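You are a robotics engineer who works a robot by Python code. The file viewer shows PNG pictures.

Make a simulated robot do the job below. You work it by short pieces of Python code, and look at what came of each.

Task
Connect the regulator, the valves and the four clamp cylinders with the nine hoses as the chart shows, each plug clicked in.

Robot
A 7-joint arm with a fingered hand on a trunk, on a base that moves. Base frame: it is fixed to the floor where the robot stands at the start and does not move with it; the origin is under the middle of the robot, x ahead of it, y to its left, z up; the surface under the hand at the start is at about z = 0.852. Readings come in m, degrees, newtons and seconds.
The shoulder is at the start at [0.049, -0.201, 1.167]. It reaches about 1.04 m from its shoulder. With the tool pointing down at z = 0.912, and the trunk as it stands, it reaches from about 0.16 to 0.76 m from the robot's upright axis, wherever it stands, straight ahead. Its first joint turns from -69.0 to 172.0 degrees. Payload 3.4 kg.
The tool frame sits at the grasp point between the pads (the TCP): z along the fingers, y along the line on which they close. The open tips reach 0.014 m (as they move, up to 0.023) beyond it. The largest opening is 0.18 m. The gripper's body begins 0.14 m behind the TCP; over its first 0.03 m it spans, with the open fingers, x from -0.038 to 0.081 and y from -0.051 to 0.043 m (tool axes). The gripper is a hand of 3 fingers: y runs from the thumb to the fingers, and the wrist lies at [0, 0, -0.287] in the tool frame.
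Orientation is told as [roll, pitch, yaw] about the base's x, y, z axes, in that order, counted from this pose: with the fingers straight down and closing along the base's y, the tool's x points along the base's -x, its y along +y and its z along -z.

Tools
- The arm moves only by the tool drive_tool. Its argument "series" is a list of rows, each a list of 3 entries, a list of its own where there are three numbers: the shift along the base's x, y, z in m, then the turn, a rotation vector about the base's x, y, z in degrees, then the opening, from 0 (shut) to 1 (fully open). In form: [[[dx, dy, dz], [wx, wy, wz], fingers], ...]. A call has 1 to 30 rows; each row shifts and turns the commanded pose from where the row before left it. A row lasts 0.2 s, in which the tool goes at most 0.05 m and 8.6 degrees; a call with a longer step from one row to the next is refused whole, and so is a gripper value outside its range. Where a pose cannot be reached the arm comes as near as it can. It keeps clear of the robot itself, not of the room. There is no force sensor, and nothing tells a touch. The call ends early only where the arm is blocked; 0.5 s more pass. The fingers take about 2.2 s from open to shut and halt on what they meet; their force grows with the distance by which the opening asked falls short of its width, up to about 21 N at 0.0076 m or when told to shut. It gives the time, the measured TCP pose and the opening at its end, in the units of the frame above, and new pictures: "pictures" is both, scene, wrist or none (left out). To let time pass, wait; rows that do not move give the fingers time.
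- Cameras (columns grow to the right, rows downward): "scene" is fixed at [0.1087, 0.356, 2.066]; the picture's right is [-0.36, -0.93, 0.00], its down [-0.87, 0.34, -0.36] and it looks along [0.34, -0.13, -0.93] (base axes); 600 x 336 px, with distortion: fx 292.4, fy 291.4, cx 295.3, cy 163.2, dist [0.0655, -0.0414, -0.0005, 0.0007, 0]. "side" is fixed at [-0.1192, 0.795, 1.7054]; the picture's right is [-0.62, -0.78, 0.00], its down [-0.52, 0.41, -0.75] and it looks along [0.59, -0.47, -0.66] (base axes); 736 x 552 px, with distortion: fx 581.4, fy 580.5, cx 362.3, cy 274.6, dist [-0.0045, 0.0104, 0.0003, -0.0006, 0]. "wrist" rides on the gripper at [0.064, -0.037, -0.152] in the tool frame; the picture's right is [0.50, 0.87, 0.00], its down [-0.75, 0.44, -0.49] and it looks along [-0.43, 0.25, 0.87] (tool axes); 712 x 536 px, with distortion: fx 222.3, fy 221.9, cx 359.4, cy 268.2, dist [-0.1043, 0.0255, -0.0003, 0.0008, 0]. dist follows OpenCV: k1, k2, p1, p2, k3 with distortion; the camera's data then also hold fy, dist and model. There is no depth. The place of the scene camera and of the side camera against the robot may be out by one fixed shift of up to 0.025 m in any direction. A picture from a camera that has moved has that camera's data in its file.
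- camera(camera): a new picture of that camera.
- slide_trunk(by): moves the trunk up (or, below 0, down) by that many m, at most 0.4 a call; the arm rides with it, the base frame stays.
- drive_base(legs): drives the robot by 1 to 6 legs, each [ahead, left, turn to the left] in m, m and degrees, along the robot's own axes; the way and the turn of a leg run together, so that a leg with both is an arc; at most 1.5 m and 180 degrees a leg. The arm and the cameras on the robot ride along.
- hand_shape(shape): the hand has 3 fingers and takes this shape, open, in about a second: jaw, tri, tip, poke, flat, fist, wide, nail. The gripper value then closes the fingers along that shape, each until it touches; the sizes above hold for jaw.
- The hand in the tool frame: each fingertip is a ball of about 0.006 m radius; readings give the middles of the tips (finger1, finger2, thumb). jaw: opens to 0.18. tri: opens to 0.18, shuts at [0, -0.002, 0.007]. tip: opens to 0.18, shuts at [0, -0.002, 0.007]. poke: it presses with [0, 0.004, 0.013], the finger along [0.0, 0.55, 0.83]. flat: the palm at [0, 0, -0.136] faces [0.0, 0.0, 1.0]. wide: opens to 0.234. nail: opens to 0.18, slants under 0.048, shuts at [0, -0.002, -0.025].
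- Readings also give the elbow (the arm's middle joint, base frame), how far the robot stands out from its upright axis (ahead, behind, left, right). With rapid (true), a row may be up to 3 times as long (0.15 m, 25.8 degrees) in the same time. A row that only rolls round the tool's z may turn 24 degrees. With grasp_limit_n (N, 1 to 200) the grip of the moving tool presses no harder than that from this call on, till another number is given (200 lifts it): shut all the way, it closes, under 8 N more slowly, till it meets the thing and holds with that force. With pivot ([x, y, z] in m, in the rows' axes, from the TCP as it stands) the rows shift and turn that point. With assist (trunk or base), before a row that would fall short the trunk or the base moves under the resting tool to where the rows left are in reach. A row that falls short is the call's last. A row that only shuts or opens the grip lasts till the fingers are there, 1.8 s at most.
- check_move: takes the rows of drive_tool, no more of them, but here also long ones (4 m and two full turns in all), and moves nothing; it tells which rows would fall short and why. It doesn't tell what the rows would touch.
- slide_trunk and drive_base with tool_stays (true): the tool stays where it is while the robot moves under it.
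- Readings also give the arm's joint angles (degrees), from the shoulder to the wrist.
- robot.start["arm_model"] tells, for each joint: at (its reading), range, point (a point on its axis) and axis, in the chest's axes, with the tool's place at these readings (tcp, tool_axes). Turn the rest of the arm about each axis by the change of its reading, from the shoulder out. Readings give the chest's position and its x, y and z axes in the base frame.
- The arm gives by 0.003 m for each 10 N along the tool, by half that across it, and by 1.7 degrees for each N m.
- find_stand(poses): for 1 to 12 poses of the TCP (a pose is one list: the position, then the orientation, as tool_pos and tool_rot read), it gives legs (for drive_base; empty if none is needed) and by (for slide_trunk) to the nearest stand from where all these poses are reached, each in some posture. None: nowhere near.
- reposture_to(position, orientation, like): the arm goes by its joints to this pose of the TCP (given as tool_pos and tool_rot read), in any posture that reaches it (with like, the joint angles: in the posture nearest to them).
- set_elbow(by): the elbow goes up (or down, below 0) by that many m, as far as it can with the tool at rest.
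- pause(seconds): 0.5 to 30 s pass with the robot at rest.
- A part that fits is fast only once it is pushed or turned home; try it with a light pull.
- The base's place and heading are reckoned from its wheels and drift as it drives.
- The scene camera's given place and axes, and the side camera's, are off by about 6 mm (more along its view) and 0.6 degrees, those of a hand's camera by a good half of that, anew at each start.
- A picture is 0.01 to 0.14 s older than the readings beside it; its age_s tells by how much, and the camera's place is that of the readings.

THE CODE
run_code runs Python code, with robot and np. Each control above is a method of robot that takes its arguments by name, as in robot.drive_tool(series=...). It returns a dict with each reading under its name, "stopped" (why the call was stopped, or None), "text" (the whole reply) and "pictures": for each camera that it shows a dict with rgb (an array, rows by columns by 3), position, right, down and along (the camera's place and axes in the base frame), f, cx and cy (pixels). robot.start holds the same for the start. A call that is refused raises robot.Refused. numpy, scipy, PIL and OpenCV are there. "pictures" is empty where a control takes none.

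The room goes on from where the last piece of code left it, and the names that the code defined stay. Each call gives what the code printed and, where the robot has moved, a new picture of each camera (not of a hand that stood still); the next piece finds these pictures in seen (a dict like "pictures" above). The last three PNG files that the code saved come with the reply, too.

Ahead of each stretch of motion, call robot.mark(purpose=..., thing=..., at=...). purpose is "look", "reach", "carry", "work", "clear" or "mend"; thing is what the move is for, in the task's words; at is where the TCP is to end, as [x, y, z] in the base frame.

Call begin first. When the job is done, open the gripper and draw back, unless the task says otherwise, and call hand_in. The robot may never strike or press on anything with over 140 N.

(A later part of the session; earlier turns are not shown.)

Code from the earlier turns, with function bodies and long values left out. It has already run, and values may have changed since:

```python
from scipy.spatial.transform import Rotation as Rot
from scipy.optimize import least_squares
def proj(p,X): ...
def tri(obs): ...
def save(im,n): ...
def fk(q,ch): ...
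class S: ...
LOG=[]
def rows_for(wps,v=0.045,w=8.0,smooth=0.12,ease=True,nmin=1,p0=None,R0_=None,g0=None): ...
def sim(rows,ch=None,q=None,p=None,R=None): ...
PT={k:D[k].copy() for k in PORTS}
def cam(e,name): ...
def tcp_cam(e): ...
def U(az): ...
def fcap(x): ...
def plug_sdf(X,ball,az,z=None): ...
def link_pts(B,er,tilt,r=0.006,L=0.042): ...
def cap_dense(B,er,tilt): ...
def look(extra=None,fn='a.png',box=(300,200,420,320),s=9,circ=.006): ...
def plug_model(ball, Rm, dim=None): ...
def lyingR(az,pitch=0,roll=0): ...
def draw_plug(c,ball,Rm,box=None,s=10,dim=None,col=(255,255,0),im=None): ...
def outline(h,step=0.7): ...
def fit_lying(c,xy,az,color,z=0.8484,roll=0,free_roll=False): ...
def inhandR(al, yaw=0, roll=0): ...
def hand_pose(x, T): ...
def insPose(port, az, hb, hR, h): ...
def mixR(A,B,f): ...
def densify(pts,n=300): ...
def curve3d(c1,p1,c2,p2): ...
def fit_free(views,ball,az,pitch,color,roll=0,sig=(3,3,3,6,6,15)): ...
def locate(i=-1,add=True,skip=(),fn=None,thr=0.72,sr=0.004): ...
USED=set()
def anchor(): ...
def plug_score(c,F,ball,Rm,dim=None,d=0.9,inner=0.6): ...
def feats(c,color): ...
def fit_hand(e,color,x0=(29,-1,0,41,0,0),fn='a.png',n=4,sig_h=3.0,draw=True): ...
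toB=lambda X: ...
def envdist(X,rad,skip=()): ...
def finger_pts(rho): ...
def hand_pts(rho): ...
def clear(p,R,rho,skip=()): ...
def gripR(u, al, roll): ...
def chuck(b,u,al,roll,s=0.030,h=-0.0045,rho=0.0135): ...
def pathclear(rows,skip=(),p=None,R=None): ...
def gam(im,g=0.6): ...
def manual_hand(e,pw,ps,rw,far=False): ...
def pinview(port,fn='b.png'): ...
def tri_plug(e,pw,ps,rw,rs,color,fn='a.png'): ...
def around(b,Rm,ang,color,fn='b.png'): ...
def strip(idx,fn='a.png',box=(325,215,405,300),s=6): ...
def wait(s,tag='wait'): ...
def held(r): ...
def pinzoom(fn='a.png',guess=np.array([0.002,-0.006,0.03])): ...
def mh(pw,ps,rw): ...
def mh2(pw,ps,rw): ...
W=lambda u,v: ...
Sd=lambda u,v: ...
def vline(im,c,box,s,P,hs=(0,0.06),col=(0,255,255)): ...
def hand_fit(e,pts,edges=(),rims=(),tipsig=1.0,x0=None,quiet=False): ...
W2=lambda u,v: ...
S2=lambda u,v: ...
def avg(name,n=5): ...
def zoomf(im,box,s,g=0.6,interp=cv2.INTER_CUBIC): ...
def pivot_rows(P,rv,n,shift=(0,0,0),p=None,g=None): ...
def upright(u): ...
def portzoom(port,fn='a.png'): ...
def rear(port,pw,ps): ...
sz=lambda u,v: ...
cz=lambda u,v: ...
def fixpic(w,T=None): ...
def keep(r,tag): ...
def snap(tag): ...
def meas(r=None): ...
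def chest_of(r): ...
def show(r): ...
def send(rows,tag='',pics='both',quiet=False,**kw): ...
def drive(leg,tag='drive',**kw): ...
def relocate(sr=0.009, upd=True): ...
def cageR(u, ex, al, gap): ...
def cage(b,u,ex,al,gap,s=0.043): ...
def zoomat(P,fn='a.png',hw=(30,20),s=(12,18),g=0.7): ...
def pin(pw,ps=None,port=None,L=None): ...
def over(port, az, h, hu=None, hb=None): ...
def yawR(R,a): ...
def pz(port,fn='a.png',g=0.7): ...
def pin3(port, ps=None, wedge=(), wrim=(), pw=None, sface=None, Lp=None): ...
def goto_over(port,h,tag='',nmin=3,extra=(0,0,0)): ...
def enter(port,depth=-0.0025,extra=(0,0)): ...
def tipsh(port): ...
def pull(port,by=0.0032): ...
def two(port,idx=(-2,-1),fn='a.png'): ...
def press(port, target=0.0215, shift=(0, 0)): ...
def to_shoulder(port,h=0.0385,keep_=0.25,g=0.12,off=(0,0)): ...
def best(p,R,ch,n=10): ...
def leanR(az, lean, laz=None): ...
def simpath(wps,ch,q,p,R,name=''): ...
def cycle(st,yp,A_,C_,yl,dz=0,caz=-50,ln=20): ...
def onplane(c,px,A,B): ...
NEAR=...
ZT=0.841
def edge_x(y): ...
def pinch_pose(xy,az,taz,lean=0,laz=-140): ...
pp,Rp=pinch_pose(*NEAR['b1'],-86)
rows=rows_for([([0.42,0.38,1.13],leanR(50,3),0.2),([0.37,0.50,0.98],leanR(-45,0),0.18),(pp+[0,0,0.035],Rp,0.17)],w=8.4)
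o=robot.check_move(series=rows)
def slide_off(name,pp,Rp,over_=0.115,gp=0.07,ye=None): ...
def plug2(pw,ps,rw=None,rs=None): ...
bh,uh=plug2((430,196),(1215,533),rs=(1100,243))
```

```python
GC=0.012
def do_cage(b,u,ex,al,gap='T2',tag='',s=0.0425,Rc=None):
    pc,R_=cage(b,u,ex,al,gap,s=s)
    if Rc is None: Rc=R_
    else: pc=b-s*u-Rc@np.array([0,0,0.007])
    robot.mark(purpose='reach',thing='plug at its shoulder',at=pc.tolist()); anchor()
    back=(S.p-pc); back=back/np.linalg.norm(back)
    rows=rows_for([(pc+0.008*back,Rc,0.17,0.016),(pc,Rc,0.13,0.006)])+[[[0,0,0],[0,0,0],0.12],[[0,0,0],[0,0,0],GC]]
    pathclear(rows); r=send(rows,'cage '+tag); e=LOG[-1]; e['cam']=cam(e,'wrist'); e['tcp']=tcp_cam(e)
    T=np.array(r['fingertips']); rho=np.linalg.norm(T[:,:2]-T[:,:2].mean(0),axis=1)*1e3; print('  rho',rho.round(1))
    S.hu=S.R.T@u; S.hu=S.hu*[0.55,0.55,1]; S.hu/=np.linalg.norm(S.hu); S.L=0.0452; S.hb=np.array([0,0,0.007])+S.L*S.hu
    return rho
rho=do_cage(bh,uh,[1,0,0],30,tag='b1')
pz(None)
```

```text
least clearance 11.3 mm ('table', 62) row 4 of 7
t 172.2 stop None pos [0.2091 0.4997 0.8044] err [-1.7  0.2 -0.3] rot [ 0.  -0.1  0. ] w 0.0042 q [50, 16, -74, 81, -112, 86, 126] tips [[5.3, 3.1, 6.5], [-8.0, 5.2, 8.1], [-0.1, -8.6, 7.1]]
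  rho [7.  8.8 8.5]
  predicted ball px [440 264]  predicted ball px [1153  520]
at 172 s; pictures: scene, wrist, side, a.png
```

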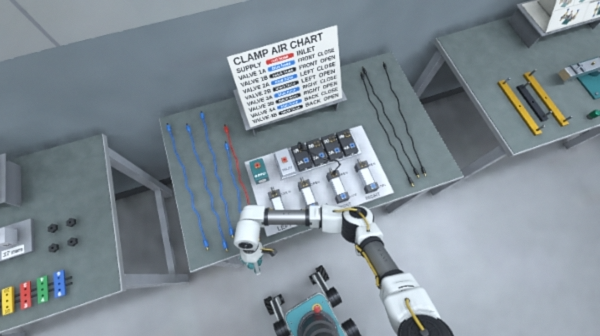

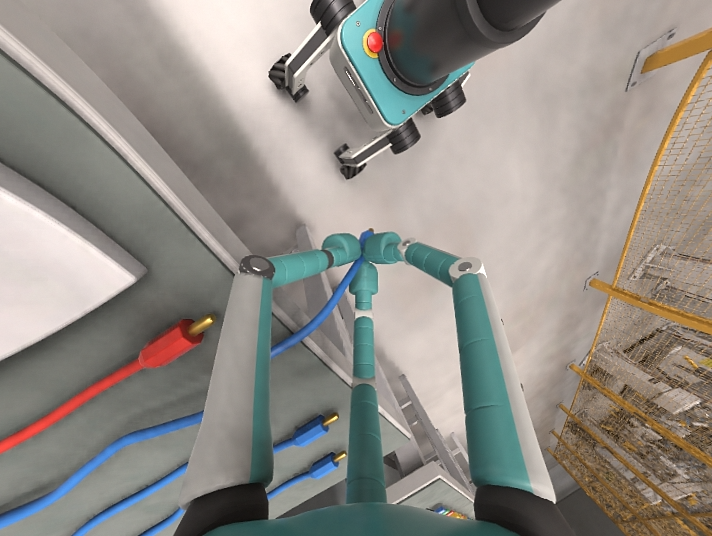

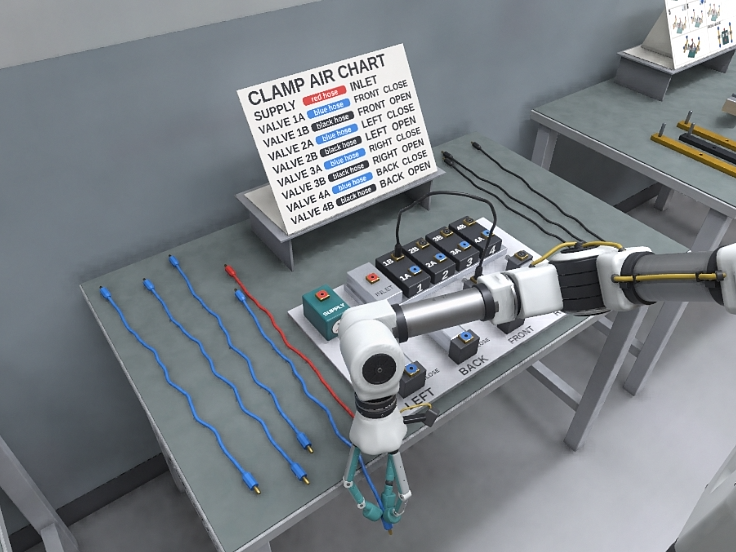

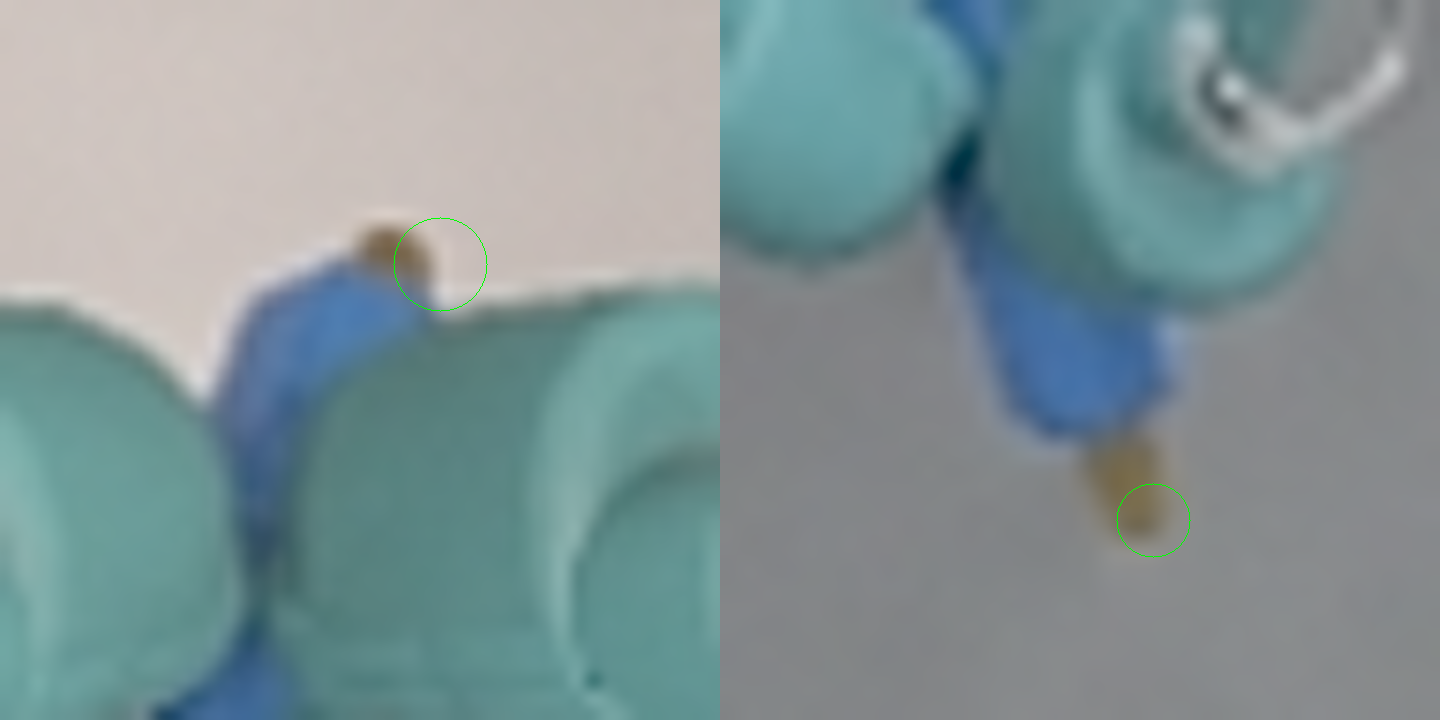

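```python
pin((388,270),(1133,503))
def shoulder():
    return fk(np.array(S.r['joint angles']),chest_of(S.r))[2][1]
def tw(P): sh=shoulder(); return np.degrees(np.arctan2(sh[1]-P[1],sh[0]-P[0]))
def go(wps,tag,tail=0,check=True,**kw):
    rows=rows_for(wps,**kw); pathclear(rows)
    for i in range(0,len(rows),30):
        pass
    o=robot.check_move(series=rows[:30])
    if 'every row' not in o['text']: print('NOT SENT',o['text'][:700]); sim(rows); return None
    r=send(rows+[[[0,0,0],[0,0,0],rows[-1][2]]]*tail,tag); return r
P1=[0.15,0.50,1.32]
robot.mark(purpose='carry',thing='blue hose to port 3A',at=(PT['3A']+[0,0,0.06]).tolist())
go([([0.19,0.5,0.95],leanR(-50,0)),(P1,leanR(0,15,tw(P1)))],'top b1')
```

```text
hb [ 9.4  4.6 51.6] L 45.7 hu [0.217 0.101 0.971] alpha 13.9 res [[-0.0, 0.1], [0.0, 0.0]] axis [-0.493  0.087 -0.866] 
  least clearance 26.8 mm ('table', 59) row 0 of 13
t 176.1 stop None pos [0.1485 0.5001 1.3181] err [-1.5  0.1 -1.9] rot [-0.2  0.1  0.2] w 0.0041 q [111, 15, -69, 108, -74, 99, 106] tips [[5.3, 3.1, 6.5], [-8.0, 5.2, 8.1], [-0.1, -8.6, 7.1]]
at 177 s; pictures: scene, wrist, side
```

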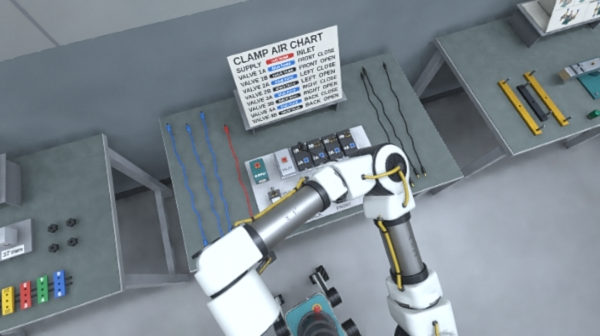

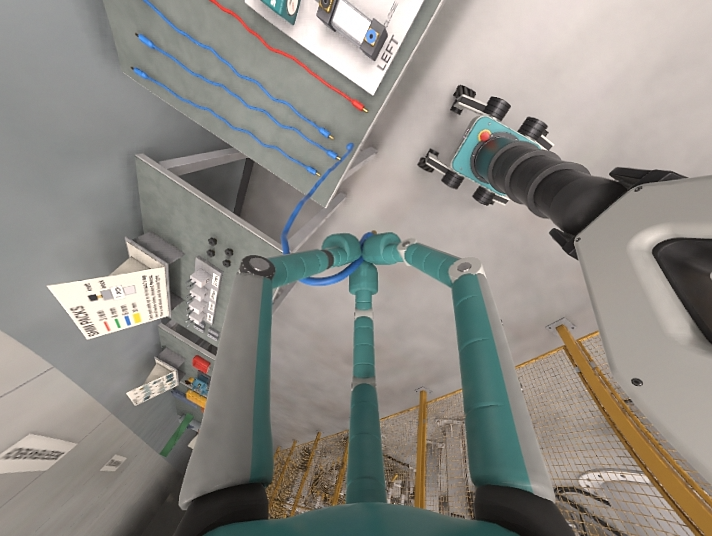

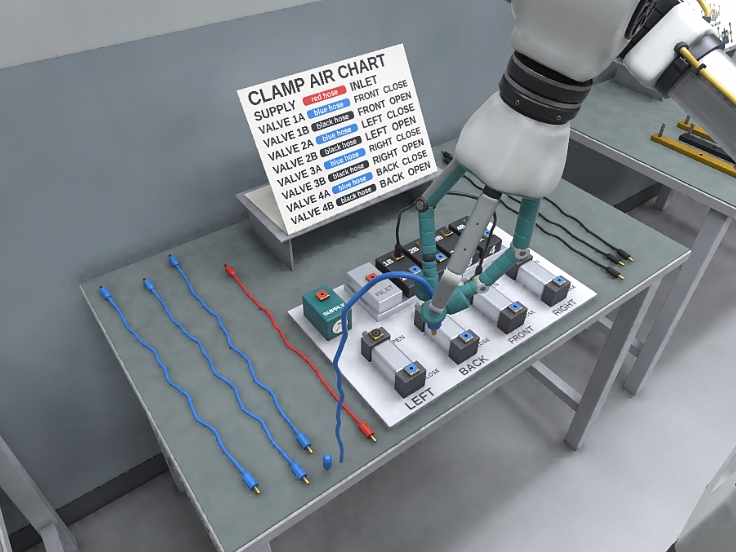

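```python
e=snap('top look'); cw=cam(e,'wrist'); cs=cam(e,'side')
S.bx=[(320,120,12),(300,430,12)]
save(np.hstack([zoomf(cw['rgb'],(320,120,380,180),12,0.8),zoomf(cs['rgb'],(300,430,360,490),12,0.8)]),'a.png'); save(cs['rgb'][250:552,250:500],'b.png')
```

```text
at 180 s; pictures: a.png, b.png
```

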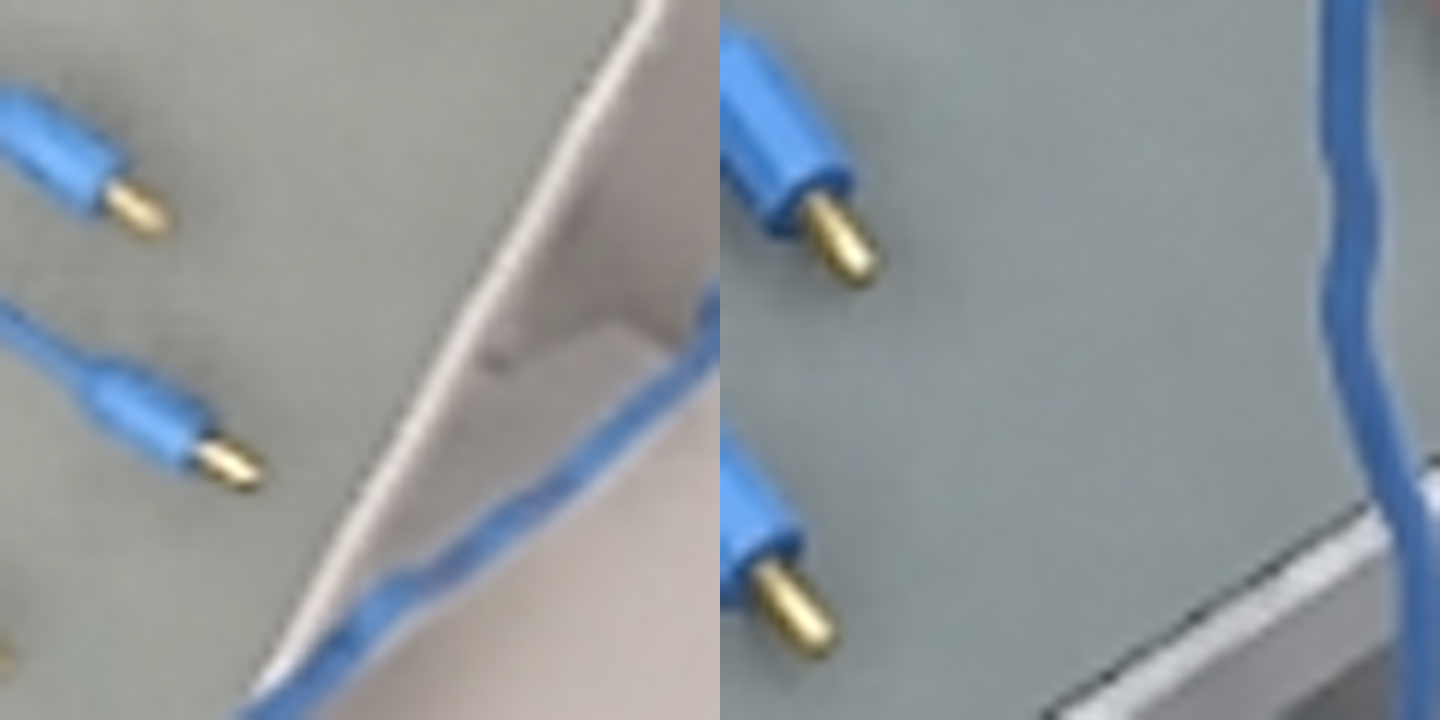

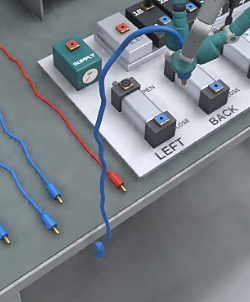

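```python
pI,RI=over('3A',72,0.02)
wp=[([0.17,0.30,1.19],leanR(50,6,tw([0.17,0.3]))),([0.21,0.05,1.12],leanR(80,2,180)),([0.30,-0.025,1.07],leanR(85,3,-30)),([0.43,-0.015,1.03],mixR(leanR(85,3,-30),RI,0.7)),(pI+[-0.004,-0.002,0.015],RI,None,0.03),(pI,RI,None,0.01)]
r=go(wp,'above 3A',tail=1)
if r: locate(); pz('3A')
```

```text
least clearance 56.4 mm ('p3A', 0) row 23 of 24
t 190.0 stop None pos [0.518  0.0163 0.9835] err [-1.2  0.1  0.7] rot [-0.2 -0.1 -0.2] w 0.0038 q [80, 45, -80, 36, -88, 95, -74] tips [[4.6, 3.3, 6.3], [-7.8, 5.6, 7.8], [-0.1, -8.6, 7.1]]
  located with ['SUP', '2B', '3B', '4B', '1A', '2A', 'BO', 'RO', 'RC'] res 0.22 tcp-S.p [-0.8 -0.7  0. ] rot [-0.17 -0.   -0.21]
  predicted ball px [418 270]  predicted ball px [1085  463]
at 190 s; pictures: scene, wrist, side, a.png
```

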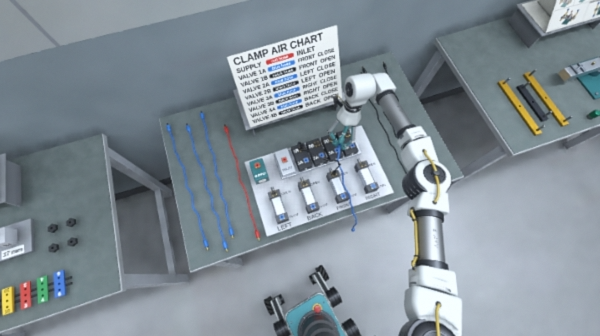

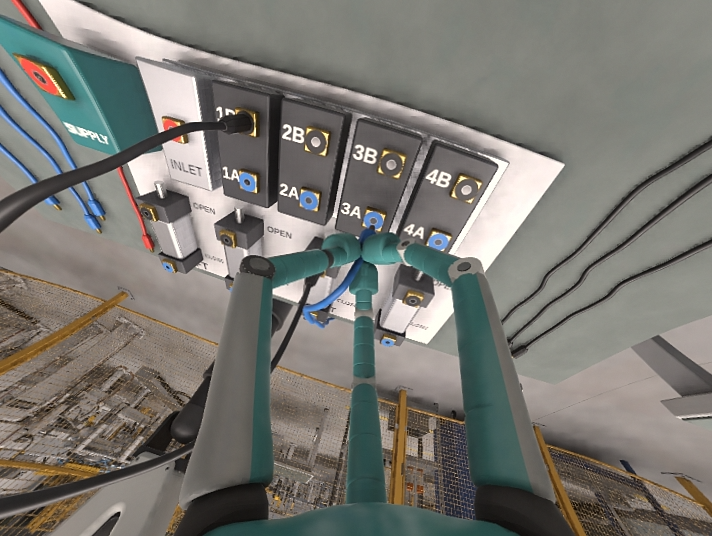

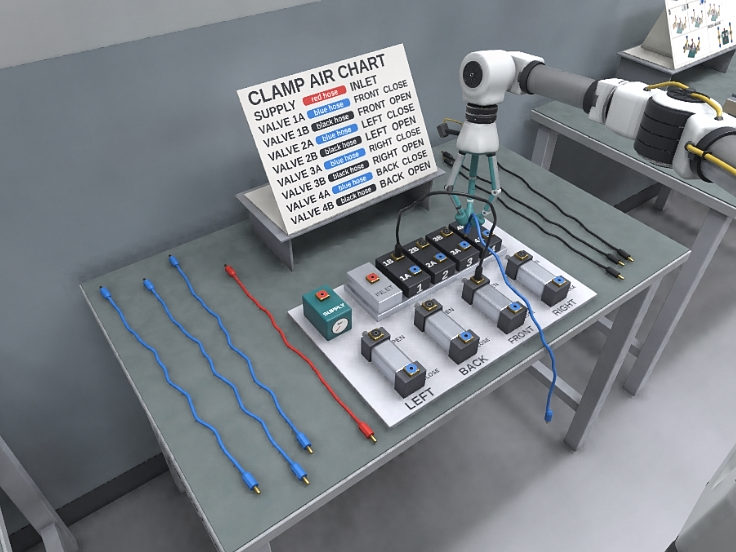

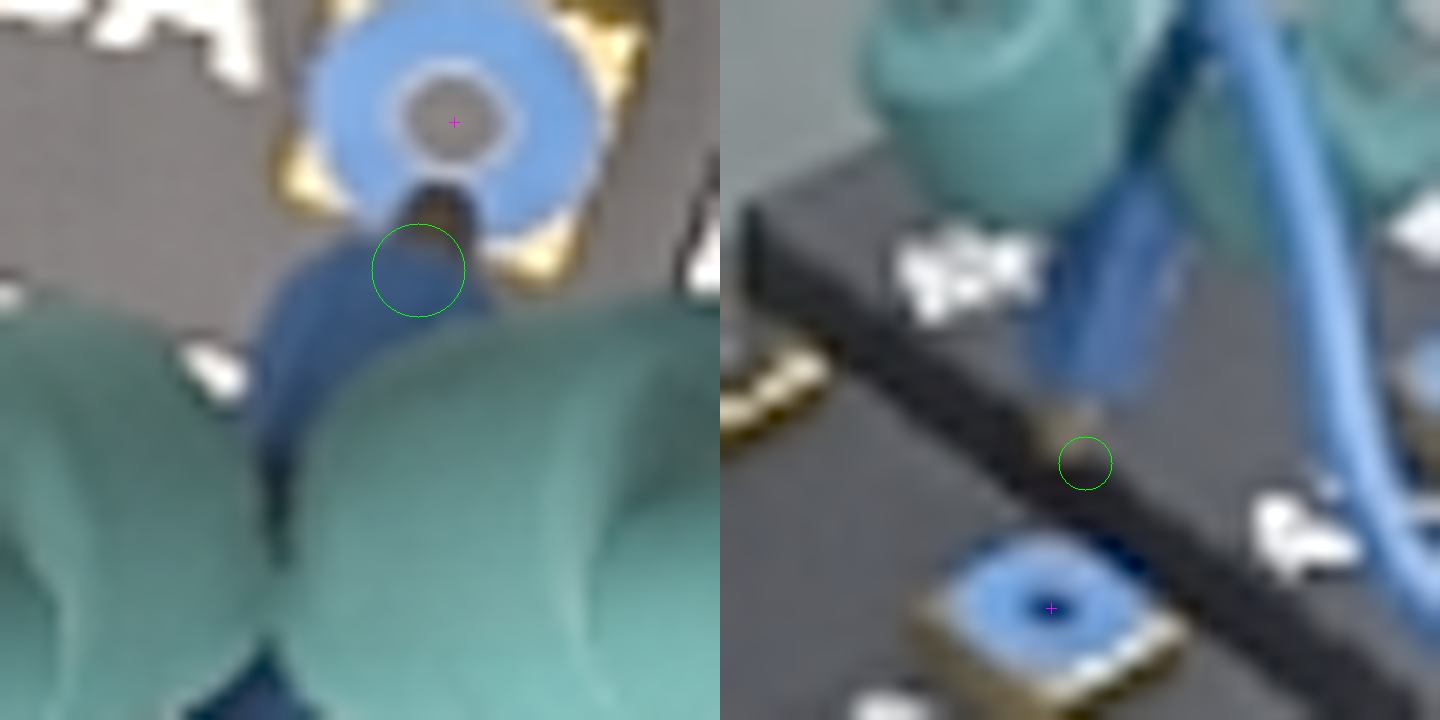

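```python
pin3('3A',ps=(1062,440),pw=(437,224))
robot.mark(purpose='work',thing='plug of blue hose into port 3A',at=(PT['3A']+[0,0,0.04]).tolist())
def goto_over(port,h,tag='',nmin=3,extra=(0,0,0),tol=0.03,f=1.0):
    e=LOG[-1]; p,R=e['tcp']; u=R@S.hu; dR=Rot.from_rotvec(f*np.radians(upright(u))) if np.hypot(*u[:2])>tol else Rot.identity()
    R2=dR.as_matrix()@R; p2=PT[port]+[0,0,h]+np.array(extra)-R2@S.hb; S.p=p.copy(); S.R=R.copy()
    dz=p2[2]-p[2]; rows=rows_for([(np.r_[p2[:2],p[2]+dz*0.6],R2,None,0.008),(p2,R2,None,0.005)],w=4,nmin=nmin,ease=False)
    r=send(rows,tag or 'just above '+port); locate(skip=(port,)); p,R=LOG[-1]['tcp']; print('  ball-port',((p+R@S.hb-PT[port])*1e3).round(1),'axis',(R@S.hu).round(3)); pz(port)
goto_over('3A',0.0055,f=0.6)
```

```text
hb [13.   3.7 50.3] L 45.5 alpha 18.0 axis [ 0.086 -0.01  -0.996] ball-port [ 3.  -1.3 20.5] sd [0.44 0.33 0.73] res [-0.0, -0.0, -0.1, 0.1, 0.0, -0.0, -0.1]
t 191.7 stop None pos [0.517  0.0162 0.9684] err [-1.1 -0.2  0.6] rot [0.2 0.1 0.1] w 0.0038 q [79, 40, -81, 26, -87, 97, -79] tips [[5.8, 3.0, 6.5], [-7.0, 6.7, 8.1], [-0.1, -8.6, 7.1]]
  located with ['2B', '3B', '4B', '1A', '2A', 'BO', 'RO', 'RC'] res 0.11 tcp-S.p [ 0.2 -1.3  0.1] rot [0.12 0.24 0.04]
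  ball-port [-0.1 -1.2  5.6] axis [ 0.03  -0.002 -1.   ]
  predicted ball px [437 253]  predicted ball px [1085  463]
at 192 s; pictures: scene, wrist, side, a.png
```

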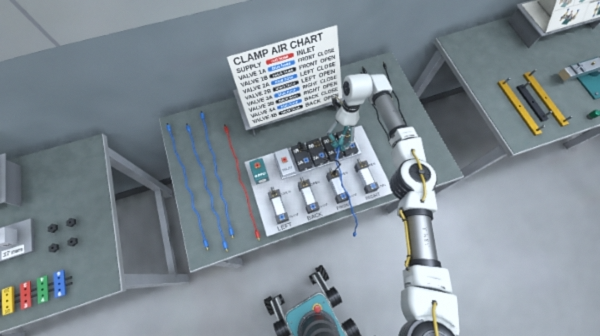

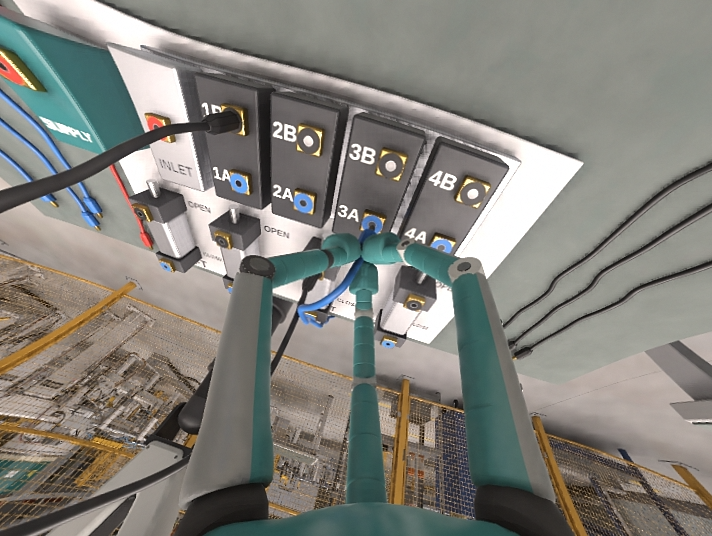

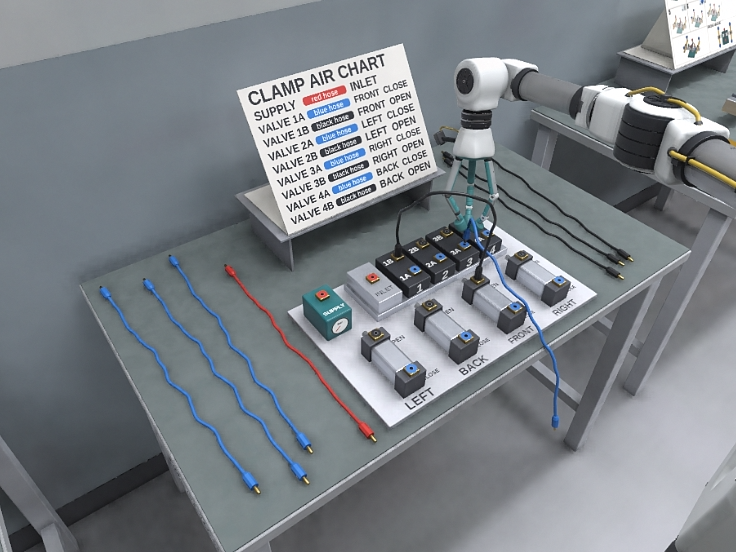

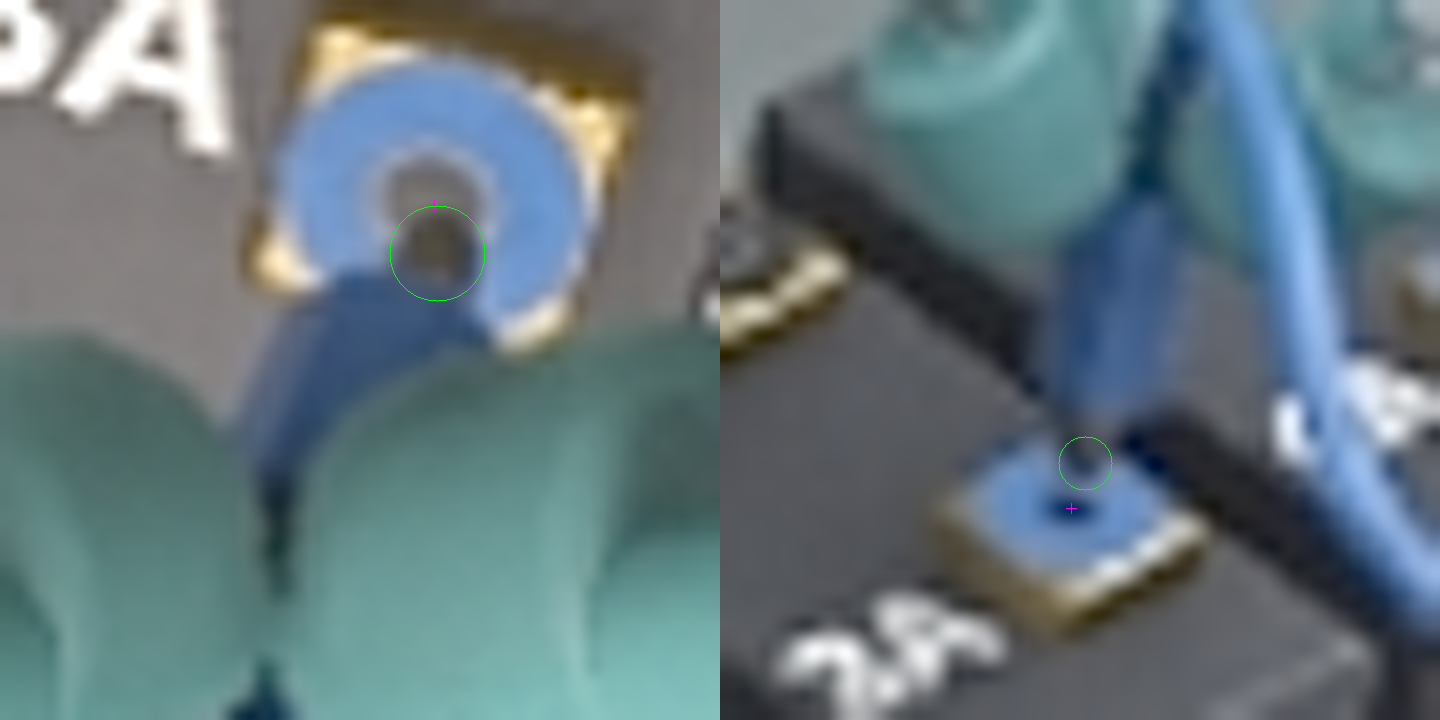

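```python
def enter(port,depth=-0.004,extra=(0,0)):
    e=LOG[-1]; p,R=e['tcp']; d=PT[port]-(p+R@S.hb); d[:2]+=extra; S.p=p.copy(); S.R=R.copy()
    dz=d[2]+depth; z1=min(0,d[2]+0.0042); n=int(np.ceil((z1-dz)/0.003))
    rows=[[[d[0],d[1],z1],[0,0,0],S.g]]+[[[0,0,(dz-z1)/n],[0,0,0],S.g]]*n
    r=send(rows,'enter '+port,quiet=True); locate(skip=(port,)); p,R=LOG[-1]['tcp']; give=p[2]-S.p[2]; print('  entered: ball-port',((p+R@S.hb-PT[port])*1e3).round(1),'give %.1f'%(give*1e3)); pz(port,'b.png'); return give
def press(port,target=0.0245,keep_=5.0):
    e=LOG[-1]; p,R=e['tcp']; c=p+R@[0,0,0.007]; rv=upright(R[:,2]); a=np.linalg.norm(rv); rv=rv*max(0,a-keep_)/a
    lat=np.r_[np.clip(PT[port][:2]-c[:2],-0.003,0.003)*0.8,0]; n=max(1,int(np.ceil(np.linalg.norm(rv)/5)))
    rows=pivot_rows(c,rv,n,shift=lat+[0,0,-0.002],p=p,g=0.005)
    dz=PT[port][2]+target-(c[2]-0.002+S.p[2]-p[2]); n=max(2,int(np.ceil(-dz/0.004)))
    rows+=[[[0,0,dz/n],[0,0,0],0.005]]*n
    send(rows,'press '+port,quiet=True); locate(skip=(port,)); p,R=LOG[-1]['tcp']; S.defl=p[2]-S.p[2]; S.h0=tipsh(port)[2]
    T=np.array(S.r['fingertips']); print('  pressed: tips',tipsh(port).round(1),'give %.1f mm'%(S.defl*1e3),'rho',(np.linalg.norm(T[:,:2]-T[:,:2].mean(0),axis=1)*1e3).round(1)); return S.h0,S.defl
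def finish(port,**kw):
    give=enter(port,**kw)
    if give<0.002:
        h,df=press(port)
        if 30<h<33.3 and df>0.004: pull(port)
        two(port)
finish('3A')
```

```text
located with ['2B', '3B', '4B', '1A', '2A', 'LO', 'BO', 'RO', 'RC'] res 0.12 tcp-S.p [0.3 0.5 0.9] rot [ 0.04 -0.03  0.03]
  entered: ball-port [ 0.3  0.5 -3.1] give 0.9
  predicted ball px [437 253]  predicted ball px [1082  470]
  located with ['2B', '3B', '4B', '1A', '2A', 'LO', 'BO', 'RO', 'BC', 'FC', 'RC'] res 0.22 tcp-S.p [ 0.5  1.6 10.2] rot [ 0.29 -0.54 -0.01]
  pressed: tips [ 0.2  1.2 34.6] give 10.2 mm rho [6.9 9.6 8.9]
at 201 s; pictures: scene, wrist, side, b.png, a.png
```

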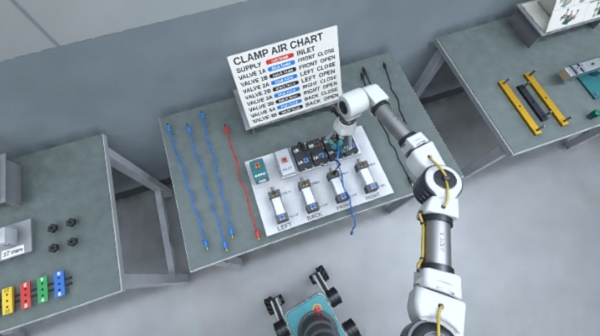

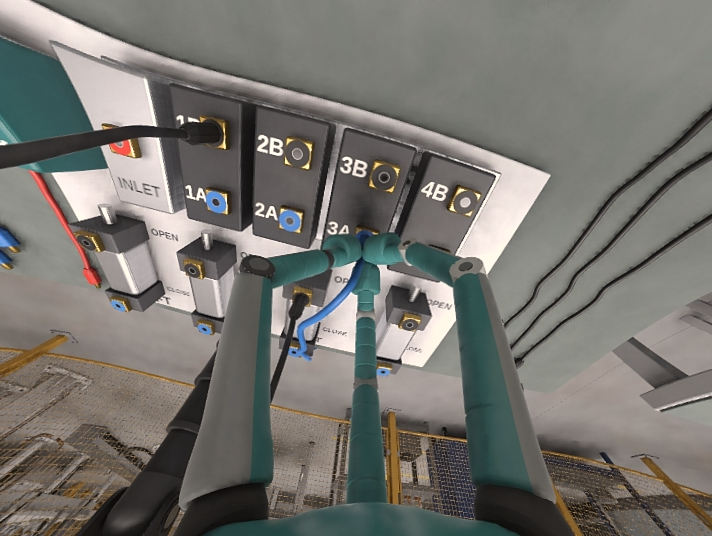

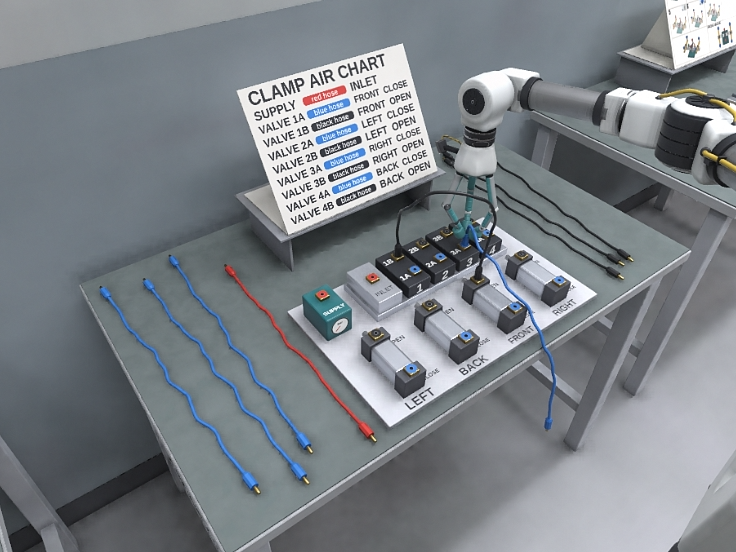

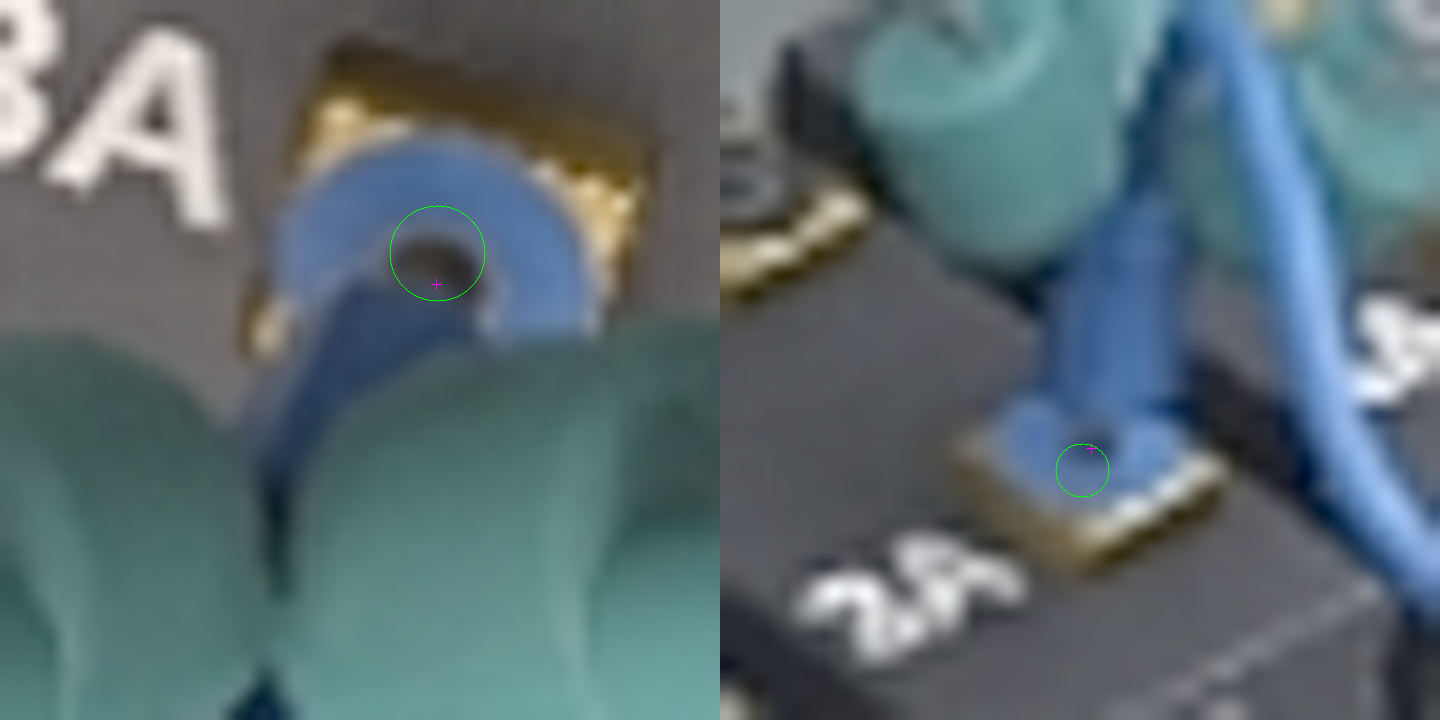

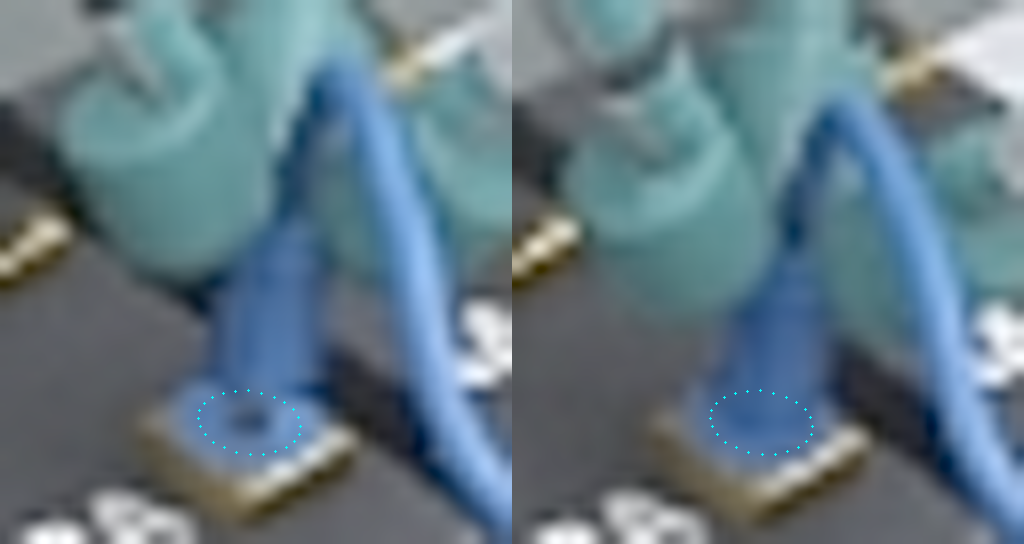

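```python
def press_more(port,dz=-0.0035):
    c=tipsh(port)*1e-3; lat=-np.clip(c[:2],-0.002,0.002)*0.8
    send([[[lat[0],lat[1],dz/2],[0,0,0],S.g],[[0,0,dz/2],[0,0,0],S.g]],'press+ '+port,quiet=True); locate(skip=(port,)); p,R=LOG[-1]['tcp']; S.defl=p[2]-S.p[2]; S.h0=tipsh(port)[2]
    T=np.array(S.r['fingertips']); print('  pressed: tips',tipsh(port).round(1),'give %.1f mm'%(S.defl*1e3),'rho',(np.linalg.norm(T[:,:2]-T[:,:2].mean(0),axis=1)*1e3).round(1)); return S.h0,S.defl
h,df=press_more('3A')
if 29<h<33 and df>0.004: pull('3A')
two('3A')
```

```text
located with ['2B', '3B', '4B', '1A', '2A', 'LO', 'BO', 'RO', 'BC', 'FC', 'RC'] res 0.2 tcp-S.p [1.3 1.5 9.3] rot [ 0.34 -0.53 -0.02]
  pressed: tips [ 0.9  0.2 30.3] give 9.3 mm rho [6.5 9.  8.9]
  located with ['2B', '3B', '4B', '1A', '2A', 'LO', 'BO', 'RO', 'BC', 'FC', 'RC'] res 0.19 tcp-S.p [ 0.6  0.8 -2.4] rot [ 0.2  -0.19  0.1 ]
  pulled: tips [ 0.2 -0.6 32.1] give -2.4 mm
at 205 s; pictures: scene, wrist, side, a.png
```

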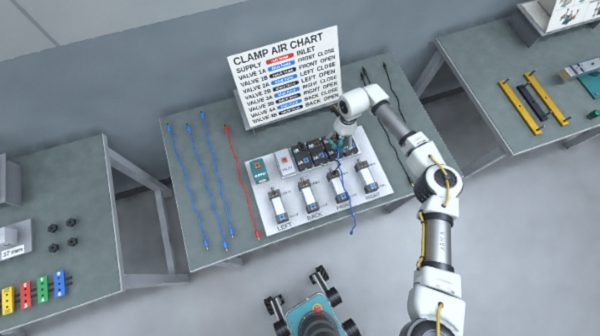

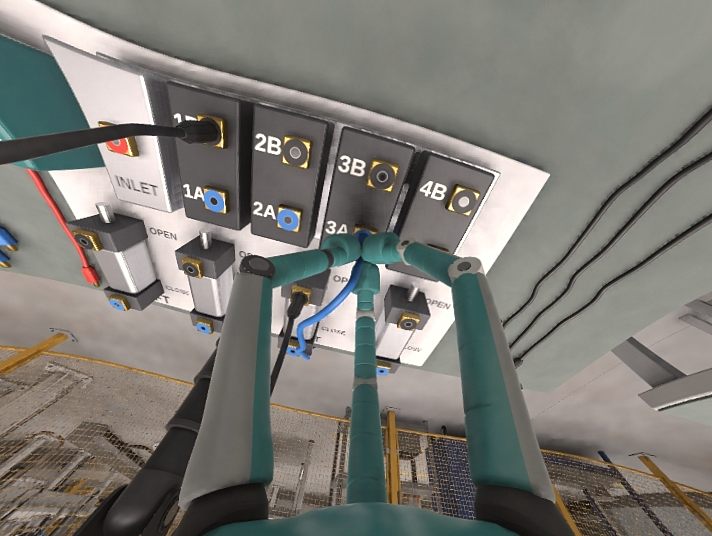

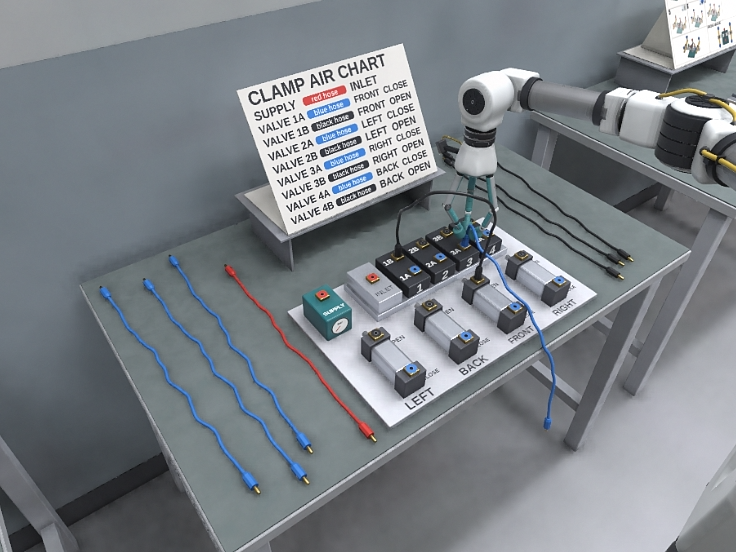

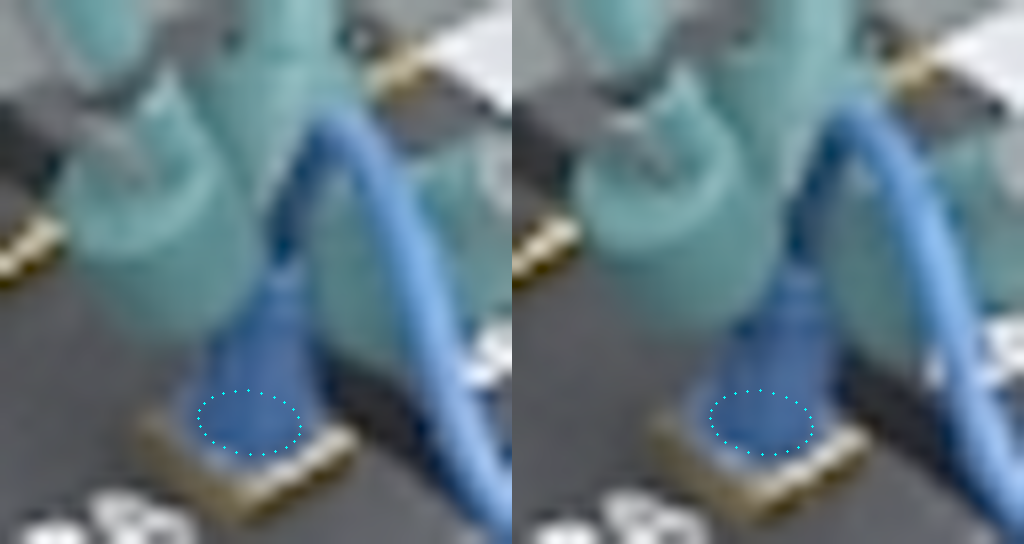

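```python
USED.add('3A')
def hang_est(ps,pc_):
    e=LOG[-1]; A,ra=tri([(cam(e,'side'),ps),(cam(e,'scene'),pc_)]); print('  hanging plug middle',A,np.round(ra,1).tolist()); return A
M=hang_est((548.5,423),(352,232))
def release_rows(g=0.25,up=0.06,shift=(0,0)):
    rows=[[[0,0,-0.002],[0,0,0],0.14],[[shift[0]*0.4,shift[1]*0.4,0.003],[0,0,0],g],[[shift[0]*0.6,shift[1]*0.6,0.012],[0,0,0],g]]
    return rows,S.p+[shift[0],shift[1],0.013]
uh=np.array([-0.2,0,-0.98]); bh=M+0.024*uh
pc,Rc=cage(bh,uh,[1,0,0],22,'T2'); pre=pc+[-0.022,0,0.03]; print(pc,clear(pc,Rc,0.02))
rows,p1=release_rows()
wp=[(p1+[0,-0.005,0.05],S.R,0.25),([0.42,-0.03,1.05],leanR(50,0),0.22),([0.22,0.0,1.0],leanR(-30,5,180),0.2),([pre[0]-0.01,pre[1],0.88],mixR(leanR(-30,5,180),Rc,0.8)),(pre,Rc,0.2,0.035)]
rows+=rows_for(wp,p0=p1,g0=0.25)
pathclear(rows); sim(rows); o=robot.check_move(series=rows[:30]); print(len(rows),o['text'][:100])
if 'every row' in o['text']:
    robot.mark(purpose='clear',thing='blue hose at 3A',at=(p1+[0,0,0.05]).tolist())
    robot.mark(purpose='reach',thing='free plug of blue hose 3A',at=pc.tolist())
    send(rows+[[[0,0,0],[0,0,0],0.2]],'pre hang b1'); locate(); zoomat(M,hw=(45,30),s=(8,12))
```

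```text
hanging plug middle [0.1968 0.0413 0.6311] [[-0.1, -0.0], [0.0, 0.0]]
[0.1993 0.0413 0.6566] (np.float64(0.038631143525842), 'table', 72)
  least clearance 24.9 mm ('p3A', 0) row 0 of 27
sim n 27 q [  51.   72. -106.  108. -140.   42.  130.] worst 0.0002 margin 15 elbow [ 0.04 -0.18  1.24]
27 every row is in reach
fingertips at the last pose, as now bent (base frame): [[0.173, 0.041, 0.679],
t 211.7 stop None pos [0.1777 0.0445 0.6836] err [ 0.4  3.2 -3. ] rot [-0.3  0.3  0.4] w 0.0361 q [52, 71, -107, 108, -140, 43, 131] tips [[21.7, 13.4, 7.9], [-21.8, 11.9, 7.2], [-0.1, -23.8, 6.3]]
  located: too few ports
at 212 s; pictures: scene, wrist, side, a.png
```

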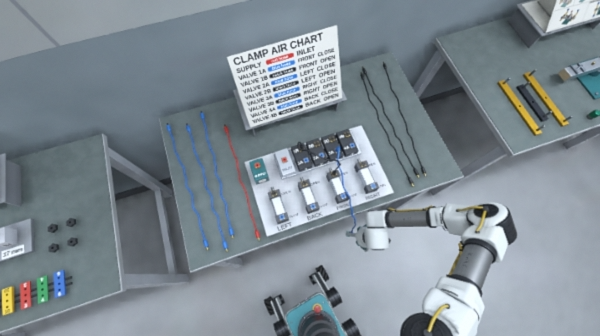

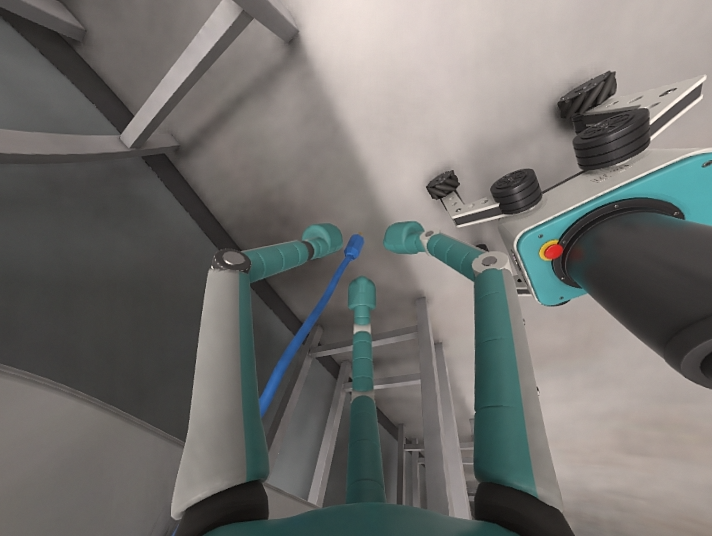

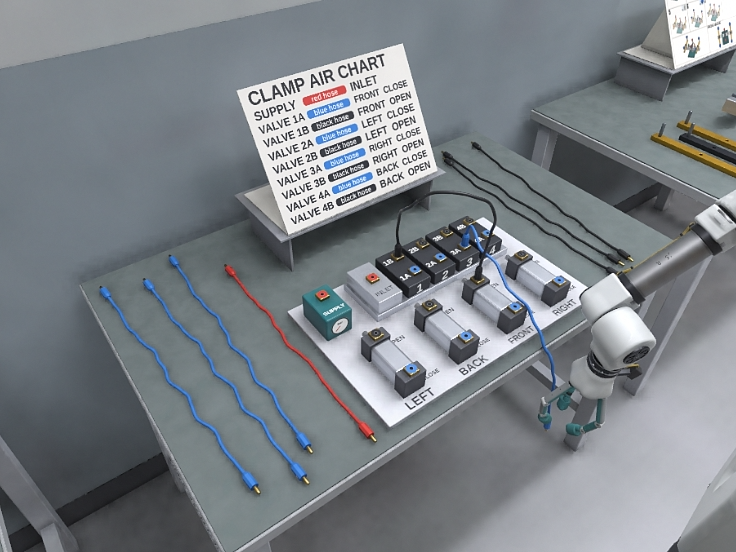

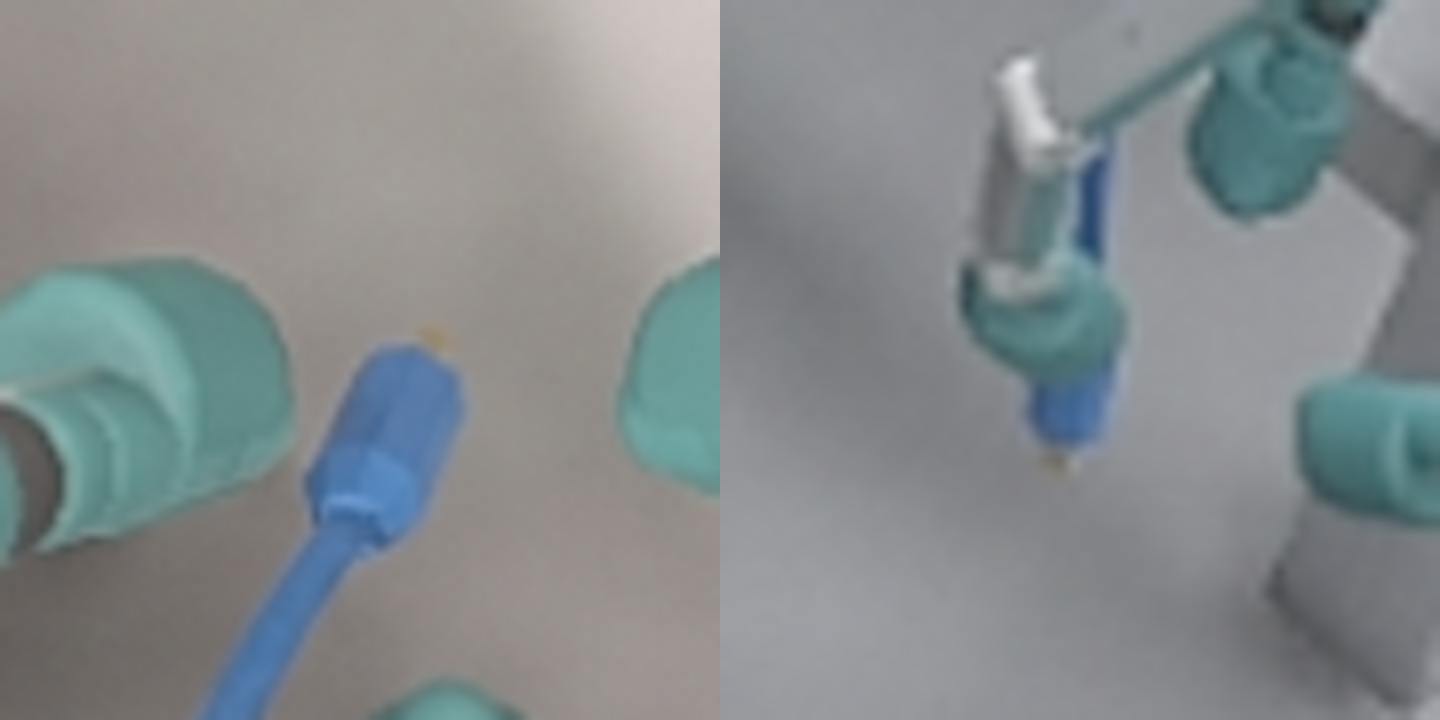

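```python
S.az0,S.pit0=180,80
bh,uh=plug2((430,348),(1058,460),rw=(350,533)); print('alpha',np.degrees(np.arccos(S.R[:,2]@uh)))
rho=do_cage(bh,uh,[1,0,0],22,tag='b1b',Rc=S.R.copy()); pz(None,'b.png')
if rho.max()<9.8:
    pI,RI=over('RC',-40,0.02)
    robot.mark(purpose='carry',thing='plug of blue hose to RIGHT CLOSE',at=pI.tolist())
    r=go([([0.18,0.04,0.80],S.R),([0.19,0.02,0.96],mixR(S.R,RI,0.4)),([0.27,-0.04,1.0],RI),(pI+[0,0,0.012],RI,None,0.03),(pI,RI,None,0.01)],'above RC',tail=1)
    if r: locate(); pz('RC')
```

```text
ball [0.1946 0.0483 0.615 ] az 203 pitch 83 res [0.4, -0.1, -0.4, -0.6, -0.0, -0.0, 0.4, 0.1]
alpha 16.694587989091115
  least clearance 40.5 mm ('table', 72) row 3 of 6
t 214.3 stop None pos [0.198  0.0482 0.6631] err [ 0.2 -2.  -1. ] rot [-0.3  0.3  0.4] w 0.0055 q [52, 67, -106, 102, -138, 42, 129] tips [[5.7, 3.8, 5.3], [-6.6, 4.3, 6.6], [-0.2, -8.4, 6.4]]
  rho [7.2 7.6 8.3]
  predicted ball px [401 274]  predicted ball px [1072  453]
  least clearance 40.1 mm ('table', 64) row 1 of 13
t 217.5 stop None pos [ 0.3171 -0.0586  0.9791] err [-2.1 -3.4  0.7] rot [-0.5  0.1  0.1] w 0.0051 q [74, 92, -86, 103, -91, 69, 58] tips [[5.7, 3.8, 5.3], [-6.7, 4.8, 7.8], [-0.2, -8.4, 6.4]]
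  located with ['4A', 'RO', 'BC', 'FC'] res 0.05 tcp-S.p [-1.3 -4.  -0.1] rot [-0.3   0.27  0.04]
  predicted ball px [401 274]  predicted ball px [1070  484]
at 218 s; pictures: scene, wrist, side, b.png, a.png
```

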